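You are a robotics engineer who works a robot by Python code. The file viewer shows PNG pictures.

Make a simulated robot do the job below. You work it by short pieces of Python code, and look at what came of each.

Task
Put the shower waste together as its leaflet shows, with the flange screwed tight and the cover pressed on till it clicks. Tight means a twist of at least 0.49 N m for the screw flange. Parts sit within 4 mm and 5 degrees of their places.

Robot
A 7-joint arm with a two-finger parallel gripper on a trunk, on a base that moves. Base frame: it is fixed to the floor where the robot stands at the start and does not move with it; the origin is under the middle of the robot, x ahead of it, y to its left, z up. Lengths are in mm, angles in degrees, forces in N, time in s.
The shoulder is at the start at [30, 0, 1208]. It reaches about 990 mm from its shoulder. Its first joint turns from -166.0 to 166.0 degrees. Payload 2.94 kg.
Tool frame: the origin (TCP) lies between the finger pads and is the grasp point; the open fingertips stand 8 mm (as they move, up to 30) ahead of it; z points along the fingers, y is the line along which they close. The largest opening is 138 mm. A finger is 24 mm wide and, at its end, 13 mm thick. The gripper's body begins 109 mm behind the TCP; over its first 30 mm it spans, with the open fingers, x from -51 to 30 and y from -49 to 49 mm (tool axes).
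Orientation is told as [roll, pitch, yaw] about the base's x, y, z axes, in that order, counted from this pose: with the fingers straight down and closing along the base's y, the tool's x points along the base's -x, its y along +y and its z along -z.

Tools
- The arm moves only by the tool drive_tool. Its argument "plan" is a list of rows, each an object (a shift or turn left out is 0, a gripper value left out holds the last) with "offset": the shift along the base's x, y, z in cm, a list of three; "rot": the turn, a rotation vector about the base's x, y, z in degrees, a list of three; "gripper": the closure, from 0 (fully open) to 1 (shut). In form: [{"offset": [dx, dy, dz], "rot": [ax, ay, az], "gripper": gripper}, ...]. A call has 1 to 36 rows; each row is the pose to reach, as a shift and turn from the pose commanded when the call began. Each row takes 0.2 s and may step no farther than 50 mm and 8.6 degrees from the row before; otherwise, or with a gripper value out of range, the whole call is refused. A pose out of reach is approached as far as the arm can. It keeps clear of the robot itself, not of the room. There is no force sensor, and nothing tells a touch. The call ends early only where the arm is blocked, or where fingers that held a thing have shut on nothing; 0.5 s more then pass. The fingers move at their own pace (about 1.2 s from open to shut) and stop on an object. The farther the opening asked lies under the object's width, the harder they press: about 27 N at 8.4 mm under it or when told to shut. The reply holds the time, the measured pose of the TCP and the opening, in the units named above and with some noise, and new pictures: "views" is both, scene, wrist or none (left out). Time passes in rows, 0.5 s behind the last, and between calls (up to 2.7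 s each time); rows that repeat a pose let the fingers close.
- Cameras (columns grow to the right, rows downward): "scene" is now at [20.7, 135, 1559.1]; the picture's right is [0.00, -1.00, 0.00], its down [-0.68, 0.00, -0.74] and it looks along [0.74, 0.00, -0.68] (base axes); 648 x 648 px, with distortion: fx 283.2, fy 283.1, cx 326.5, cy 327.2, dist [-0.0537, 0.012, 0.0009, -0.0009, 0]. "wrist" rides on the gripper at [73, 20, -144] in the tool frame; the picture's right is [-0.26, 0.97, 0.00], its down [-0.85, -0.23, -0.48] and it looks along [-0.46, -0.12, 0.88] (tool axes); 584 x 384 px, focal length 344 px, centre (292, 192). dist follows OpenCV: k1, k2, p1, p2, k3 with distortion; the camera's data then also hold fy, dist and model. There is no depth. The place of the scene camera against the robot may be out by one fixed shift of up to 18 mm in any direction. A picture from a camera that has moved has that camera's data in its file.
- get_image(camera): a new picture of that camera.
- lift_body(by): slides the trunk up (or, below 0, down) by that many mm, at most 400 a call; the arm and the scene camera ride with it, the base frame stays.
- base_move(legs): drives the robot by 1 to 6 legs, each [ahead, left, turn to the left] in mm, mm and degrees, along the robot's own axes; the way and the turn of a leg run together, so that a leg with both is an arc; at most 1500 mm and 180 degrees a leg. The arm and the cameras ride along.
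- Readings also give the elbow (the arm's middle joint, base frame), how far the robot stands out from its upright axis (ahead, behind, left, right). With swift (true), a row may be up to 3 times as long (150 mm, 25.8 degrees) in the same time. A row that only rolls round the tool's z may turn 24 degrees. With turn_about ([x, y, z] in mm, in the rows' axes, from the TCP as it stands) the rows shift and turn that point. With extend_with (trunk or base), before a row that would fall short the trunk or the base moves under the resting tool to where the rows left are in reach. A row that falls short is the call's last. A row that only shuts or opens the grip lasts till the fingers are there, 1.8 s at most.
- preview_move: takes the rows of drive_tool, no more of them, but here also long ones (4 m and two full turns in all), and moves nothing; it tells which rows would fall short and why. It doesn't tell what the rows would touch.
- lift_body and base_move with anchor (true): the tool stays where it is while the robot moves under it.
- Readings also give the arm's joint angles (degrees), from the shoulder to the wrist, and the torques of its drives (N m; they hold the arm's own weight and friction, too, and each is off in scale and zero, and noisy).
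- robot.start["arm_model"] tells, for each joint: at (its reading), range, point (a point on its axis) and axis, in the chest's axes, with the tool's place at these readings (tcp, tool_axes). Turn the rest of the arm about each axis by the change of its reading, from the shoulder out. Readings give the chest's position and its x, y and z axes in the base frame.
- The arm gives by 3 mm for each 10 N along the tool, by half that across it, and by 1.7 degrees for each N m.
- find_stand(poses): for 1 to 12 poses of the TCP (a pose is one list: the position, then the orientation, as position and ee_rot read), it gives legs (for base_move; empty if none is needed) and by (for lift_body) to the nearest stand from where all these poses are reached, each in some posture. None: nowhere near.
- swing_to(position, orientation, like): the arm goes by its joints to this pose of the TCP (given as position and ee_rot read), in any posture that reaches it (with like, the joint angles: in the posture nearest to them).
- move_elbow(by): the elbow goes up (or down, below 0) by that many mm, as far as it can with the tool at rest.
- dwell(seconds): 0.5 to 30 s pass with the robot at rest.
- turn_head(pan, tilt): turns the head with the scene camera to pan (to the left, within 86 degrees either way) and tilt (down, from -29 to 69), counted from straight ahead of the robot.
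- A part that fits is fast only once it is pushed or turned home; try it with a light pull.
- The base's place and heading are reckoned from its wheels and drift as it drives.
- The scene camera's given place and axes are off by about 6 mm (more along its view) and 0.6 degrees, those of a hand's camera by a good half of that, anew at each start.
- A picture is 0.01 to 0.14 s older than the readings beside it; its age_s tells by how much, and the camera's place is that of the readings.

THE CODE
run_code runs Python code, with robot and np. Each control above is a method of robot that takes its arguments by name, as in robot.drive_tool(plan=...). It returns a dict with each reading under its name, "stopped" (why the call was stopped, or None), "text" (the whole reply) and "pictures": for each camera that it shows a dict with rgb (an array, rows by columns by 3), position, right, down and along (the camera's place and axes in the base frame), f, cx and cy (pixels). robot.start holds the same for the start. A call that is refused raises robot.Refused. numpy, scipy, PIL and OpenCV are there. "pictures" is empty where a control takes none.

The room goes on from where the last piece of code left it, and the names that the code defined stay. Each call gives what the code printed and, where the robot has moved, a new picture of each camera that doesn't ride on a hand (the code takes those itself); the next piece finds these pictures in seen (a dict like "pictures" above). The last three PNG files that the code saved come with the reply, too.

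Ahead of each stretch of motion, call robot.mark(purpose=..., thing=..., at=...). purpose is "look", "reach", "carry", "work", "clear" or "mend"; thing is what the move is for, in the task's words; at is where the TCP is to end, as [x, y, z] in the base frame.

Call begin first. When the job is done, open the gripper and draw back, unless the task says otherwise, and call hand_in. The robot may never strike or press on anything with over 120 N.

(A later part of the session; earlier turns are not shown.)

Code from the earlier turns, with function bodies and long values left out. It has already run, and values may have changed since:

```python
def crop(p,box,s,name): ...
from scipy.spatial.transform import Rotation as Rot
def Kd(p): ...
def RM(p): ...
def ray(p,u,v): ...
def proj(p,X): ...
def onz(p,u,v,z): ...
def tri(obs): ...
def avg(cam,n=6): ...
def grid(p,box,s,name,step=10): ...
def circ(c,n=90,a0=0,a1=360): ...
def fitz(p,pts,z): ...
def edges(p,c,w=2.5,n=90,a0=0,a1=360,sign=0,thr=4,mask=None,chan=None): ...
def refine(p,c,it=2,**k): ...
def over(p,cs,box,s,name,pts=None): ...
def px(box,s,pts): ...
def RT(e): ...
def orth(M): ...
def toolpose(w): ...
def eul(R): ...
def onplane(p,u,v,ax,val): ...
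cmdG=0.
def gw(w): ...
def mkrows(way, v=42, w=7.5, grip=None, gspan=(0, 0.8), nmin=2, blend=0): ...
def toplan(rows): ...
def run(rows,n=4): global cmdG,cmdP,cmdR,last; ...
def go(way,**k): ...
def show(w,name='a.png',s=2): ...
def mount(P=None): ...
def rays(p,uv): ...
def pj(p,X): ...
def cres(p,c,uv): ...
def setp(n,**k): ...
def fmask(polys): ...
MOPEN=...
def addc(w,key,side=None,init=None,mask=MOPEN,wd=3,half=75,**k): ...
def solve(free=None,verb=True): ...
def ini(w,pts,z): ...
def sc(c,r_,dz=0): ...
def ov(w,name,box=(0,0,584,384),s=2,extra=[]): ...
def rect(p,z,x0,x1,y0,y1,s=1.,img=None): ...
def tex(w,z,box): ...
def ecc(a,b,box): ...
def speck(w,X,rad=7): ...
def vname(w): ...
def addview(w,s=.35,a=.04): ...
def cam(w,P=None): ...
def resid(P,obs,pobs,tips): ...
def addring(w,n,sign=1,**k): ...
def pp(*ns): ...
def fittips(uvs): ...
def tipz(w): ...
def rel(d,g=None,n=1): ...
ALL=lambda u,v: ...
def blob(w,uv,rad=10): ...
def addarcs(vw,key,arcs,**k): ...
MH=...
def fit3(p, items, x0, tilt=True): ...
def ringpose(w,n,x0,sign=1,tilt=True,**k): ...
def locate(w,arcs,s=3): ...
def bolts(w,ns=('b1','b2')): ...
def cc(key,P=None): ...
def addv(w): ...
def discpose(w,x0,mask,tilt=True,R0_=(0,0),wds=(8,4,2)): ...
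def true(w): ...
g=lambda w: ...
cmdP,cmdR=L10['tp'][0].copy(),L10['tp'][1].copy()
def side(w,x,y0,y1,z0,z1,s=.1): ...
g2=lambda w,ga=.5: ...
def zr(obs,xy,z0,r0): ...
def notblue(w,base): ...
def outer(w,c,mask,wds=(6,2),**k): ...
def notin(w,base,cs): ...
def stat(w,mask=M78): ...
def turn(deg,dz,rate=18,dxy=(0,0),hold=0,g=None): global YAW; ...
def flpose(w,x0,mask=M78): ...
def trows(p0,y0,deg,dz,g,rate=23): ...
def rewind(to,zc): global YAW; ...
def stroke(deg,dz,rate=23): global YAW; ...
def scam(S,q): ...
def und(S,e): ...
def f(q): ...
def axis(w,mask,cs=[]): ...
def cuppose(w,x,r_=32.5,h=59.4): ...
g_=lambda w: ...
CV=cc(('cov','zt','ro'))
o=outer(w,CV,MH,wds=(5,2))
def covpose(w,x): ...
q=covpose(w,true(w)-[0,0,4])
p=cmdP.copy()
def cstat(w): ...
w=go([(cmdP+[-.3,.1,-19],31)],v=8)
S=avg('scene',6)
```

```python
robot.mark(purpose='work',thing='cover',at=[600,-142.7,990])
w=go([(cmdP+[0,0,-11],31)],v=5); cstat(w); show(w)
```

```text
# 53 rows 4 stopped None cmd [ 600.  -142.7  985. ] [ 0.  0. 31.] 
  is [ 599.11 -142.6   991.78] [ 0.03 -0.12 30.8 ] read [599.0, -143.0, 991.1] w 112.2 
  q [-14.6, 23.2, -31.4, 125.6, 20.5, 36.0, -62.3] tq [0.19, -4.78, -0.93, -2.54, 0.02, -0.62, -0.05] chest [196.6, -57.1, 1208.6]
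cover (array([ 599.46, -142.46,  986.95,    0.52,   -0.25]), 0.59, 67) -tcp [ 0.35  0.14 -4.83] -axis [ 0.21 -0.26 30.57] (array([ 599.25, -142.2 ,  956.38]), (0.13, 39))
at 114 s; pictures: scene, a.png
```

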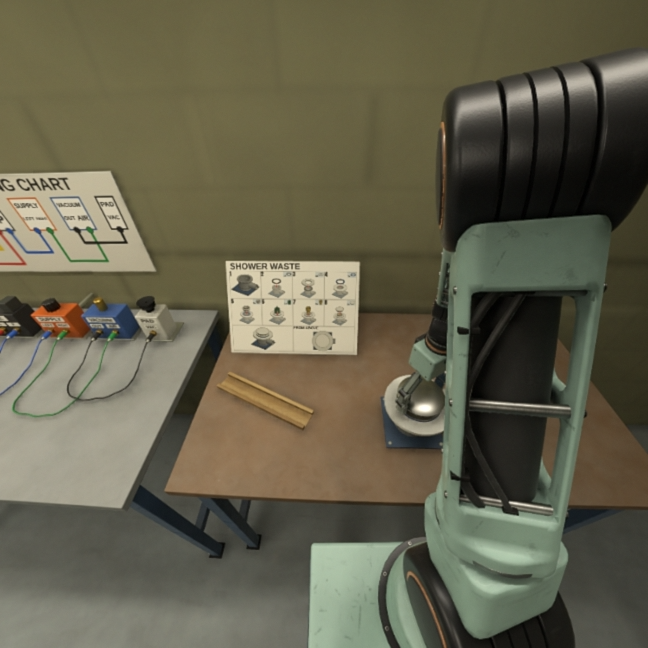

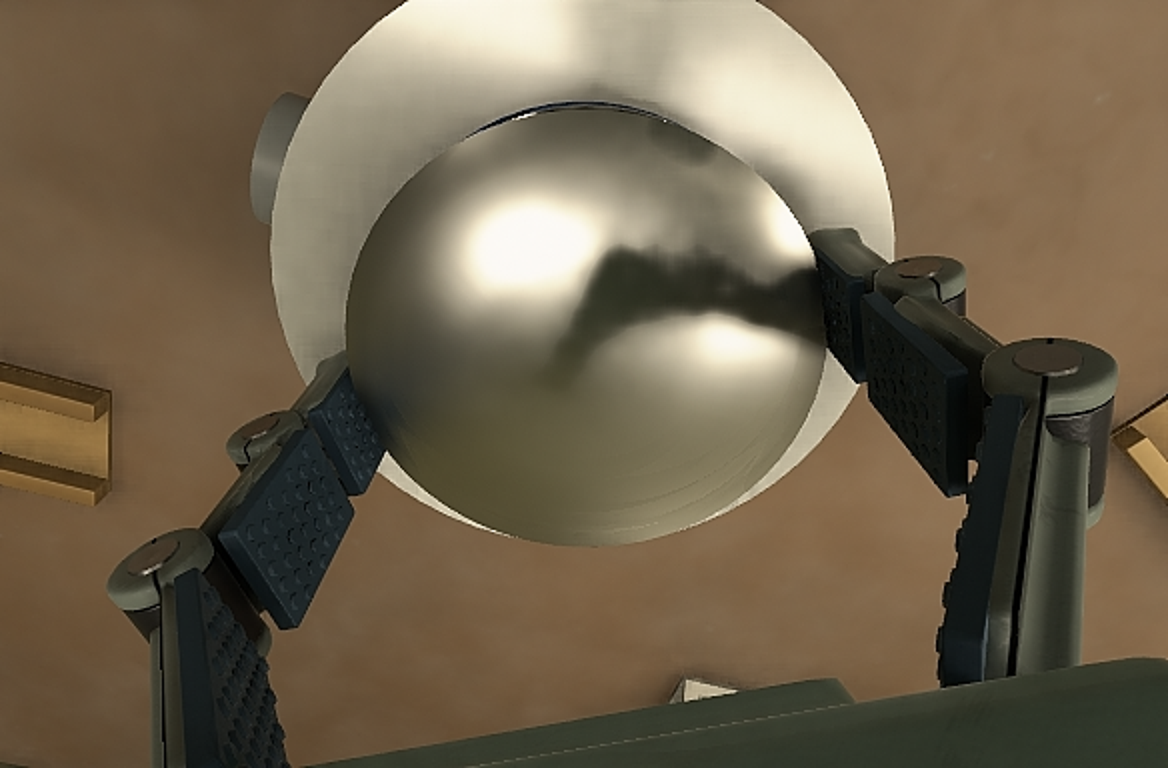

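```python
w=run(rel([0,0,-4],n=2)); q,a=cstat(w)
slip=(q[2]-true(w)[2])+4.8
w=run(rel([0,0,12.3-max(slip,0)-max(0,30.5-(q[2]-a[2]))],n=4)); cstat(w); show(w)
```

```text
# 54 rows 2 stopped None cmd [ 600.  -142.7  981. ] [ 0.  0. 31.] 
  is [ 599.01 -143.63  988.54] [-0.15 -0.12 31.17] read [599.9, -143.2, 989.1] w 111.8 
  q [-14.2, 23.5, -31.0, 125.7, 20.8, 35.6, -62.9] tq [0.03, -4.51, -0.91, -2.06, 0.12, -0.73, 0.09] chest [196.4, -57.1, 1208.3]
cover (array([ 599.2 , -143.52,  985.88,    0.12,   -0.19]), 0.61, 69) -tcp [ 0.19  0.11 -2.66] -axis [ 0.23  0.02 30.68] (array([ 598.98, -143.53,  955.2 ]), (0.14, 37))
# 55 rows 4 stopped None cmd [ 600.   -142.7   991.16] [ 0.  0. 31.] 
  is [ 599.24 -142.23  989.6 ] [-0.09 -0.03 31.17] read [599.9, -143.2, 989.2] w 112.4 
  q [-14.5, 23.1, -31.2, 125.9, 20.3, 35.6, -62.4] tq [-0.88, -14.11, -2.97, -6.59, -0.06, 0.23, 0.15] chest [199.1, -57.2, 1207.9]
cover (array([ 599.31, -142.22,  987.24,    0.42,   -0.54]), 0.59, 67) -tcp [ 0.07  0.01 -2.36] -axis [ 0.09 -0.11 30.48] (array([ 599.23, -142.11,  956.76]), (0.11, 38))
at 116 s; pictures: scene, a.png
```

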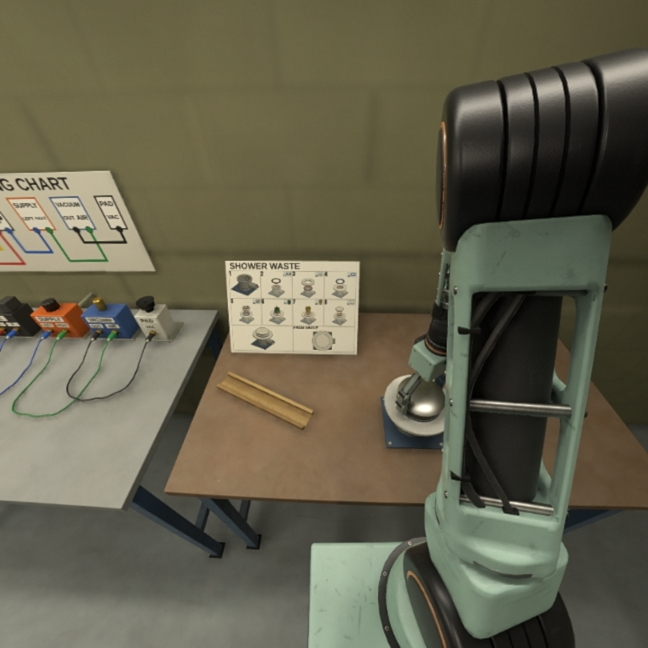

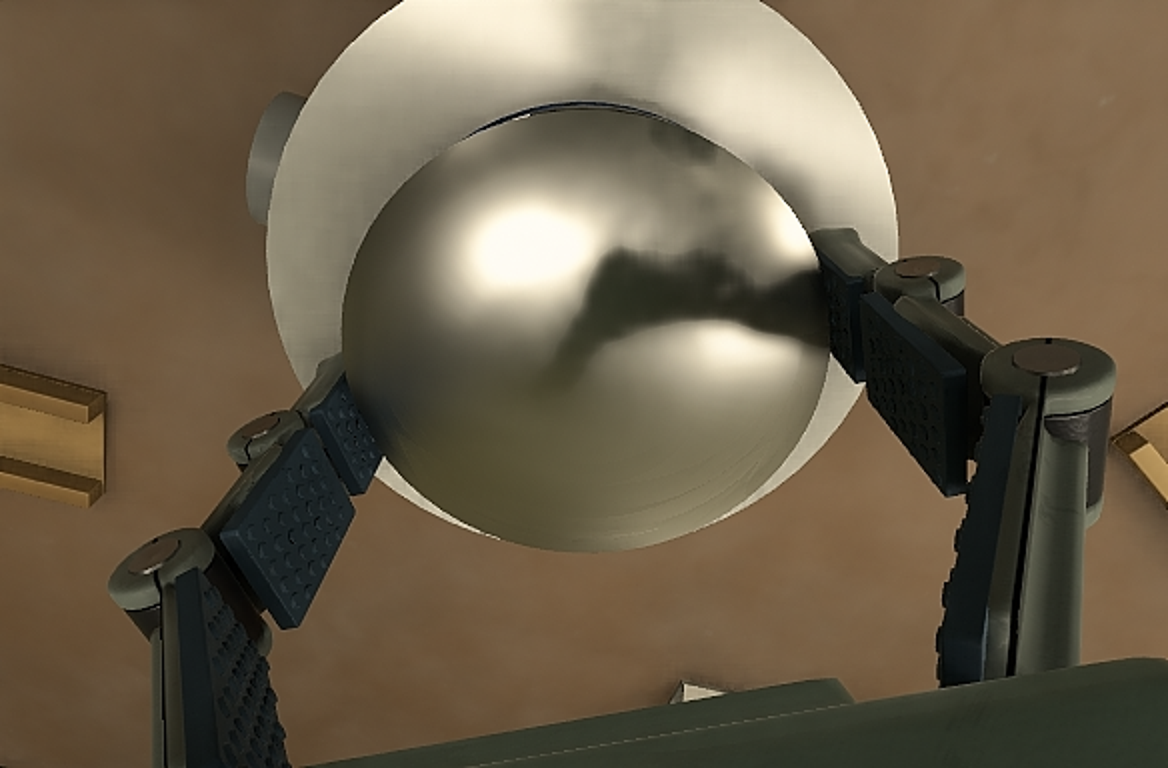

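```python
robot.mark(purpose='clear',thing='cover',at=[530,-185,1130])
p=cmdP.copy(); g0=cmdG
cmdG=gw(132); rows=mkrows([(p+[0,0,45],31),([530,-185,1130],31)],v=36,grip=0.); cmdG=g0
w=run([(p+[0,0,-2],cmdR,gw(132))]*2+rows); cam(w); show(w)
q=covpose(w,[599.3,-142.3,987]); a=axis(w,MOPEN,[[*q[0][:3],60]]); print(q,a,q[0][:3]-a[0])
S=avg('scene',6); crop(S,(160,240,560,510),3,'b.png')
```

```text
# 56 rows 10 stopped None cmd [ 530. -185. 1130.] [ 0.  0. 31.] 
  is [ 528.76 -185.26 1130.09] [-0.08  0.06 31.12] read [528.4, -185.4, 1130.7] w 137.1 
  q [-17.9, -3.4, -39.5, 126.4, -2.7, 56.2, -51.2] tq [-0.57, -4.2, 0.01, -7.26, -0.05, 0.11, 0.03] chest [198.2, -57.4, 1207.0]
(array([ 597.52, -143.66,  986.98,   -0.  ,    0.18]), 0.31, 82) (array([ 597.  , -143.76,  956.66]), (0.14, 83)) [ 0.52  0.1  30.32]
at 118 s; pictures: scene, a.png, b.png
```

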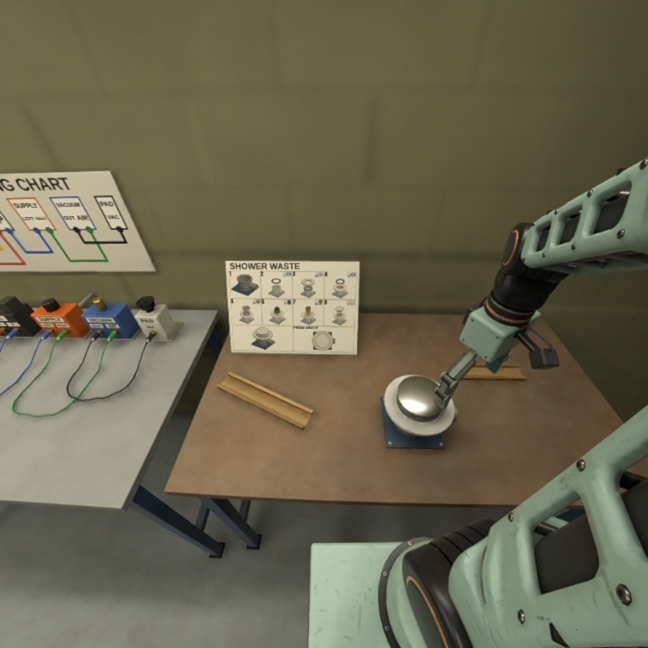

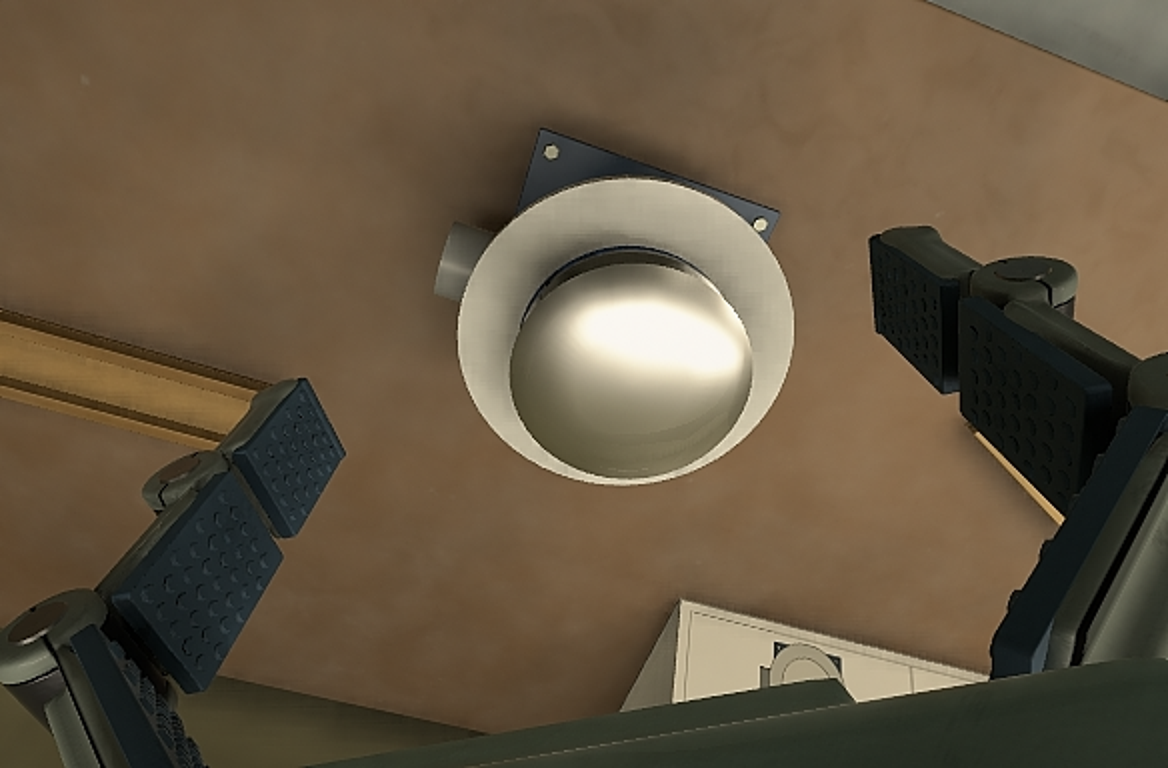

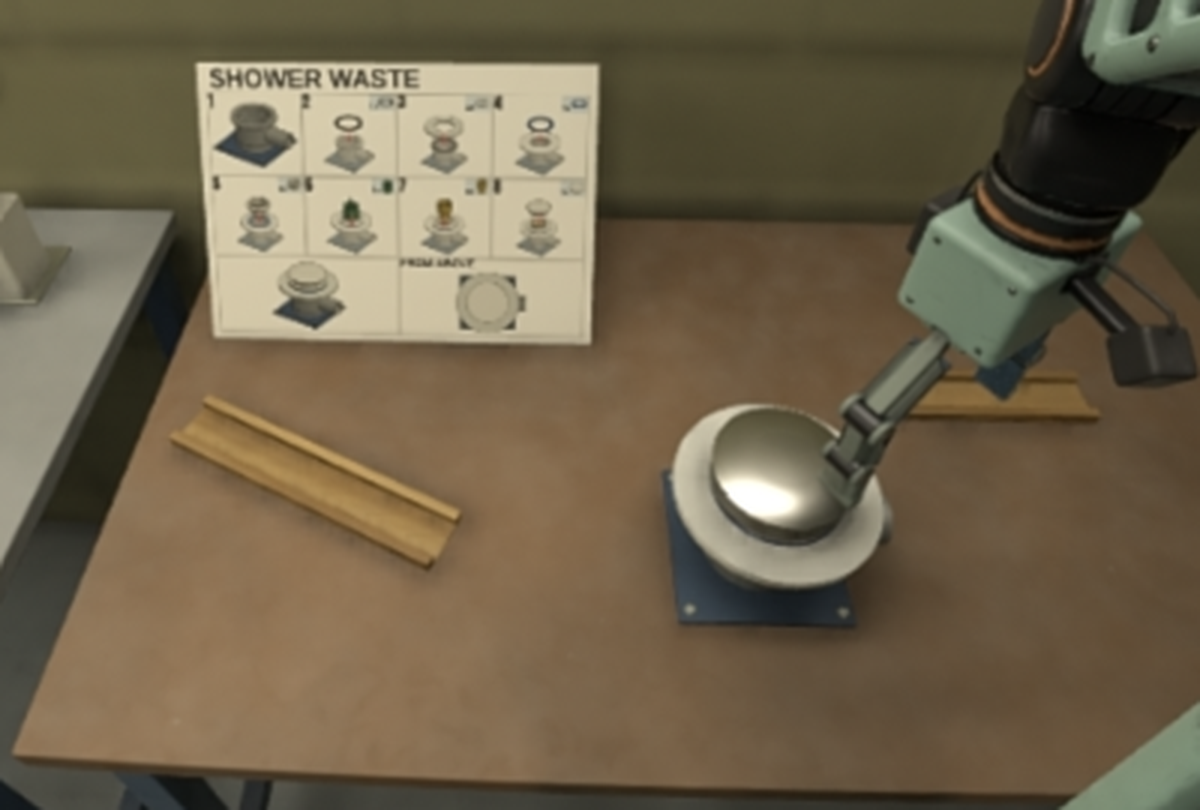

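Request:
hand_in()

```text
Handed in.
```

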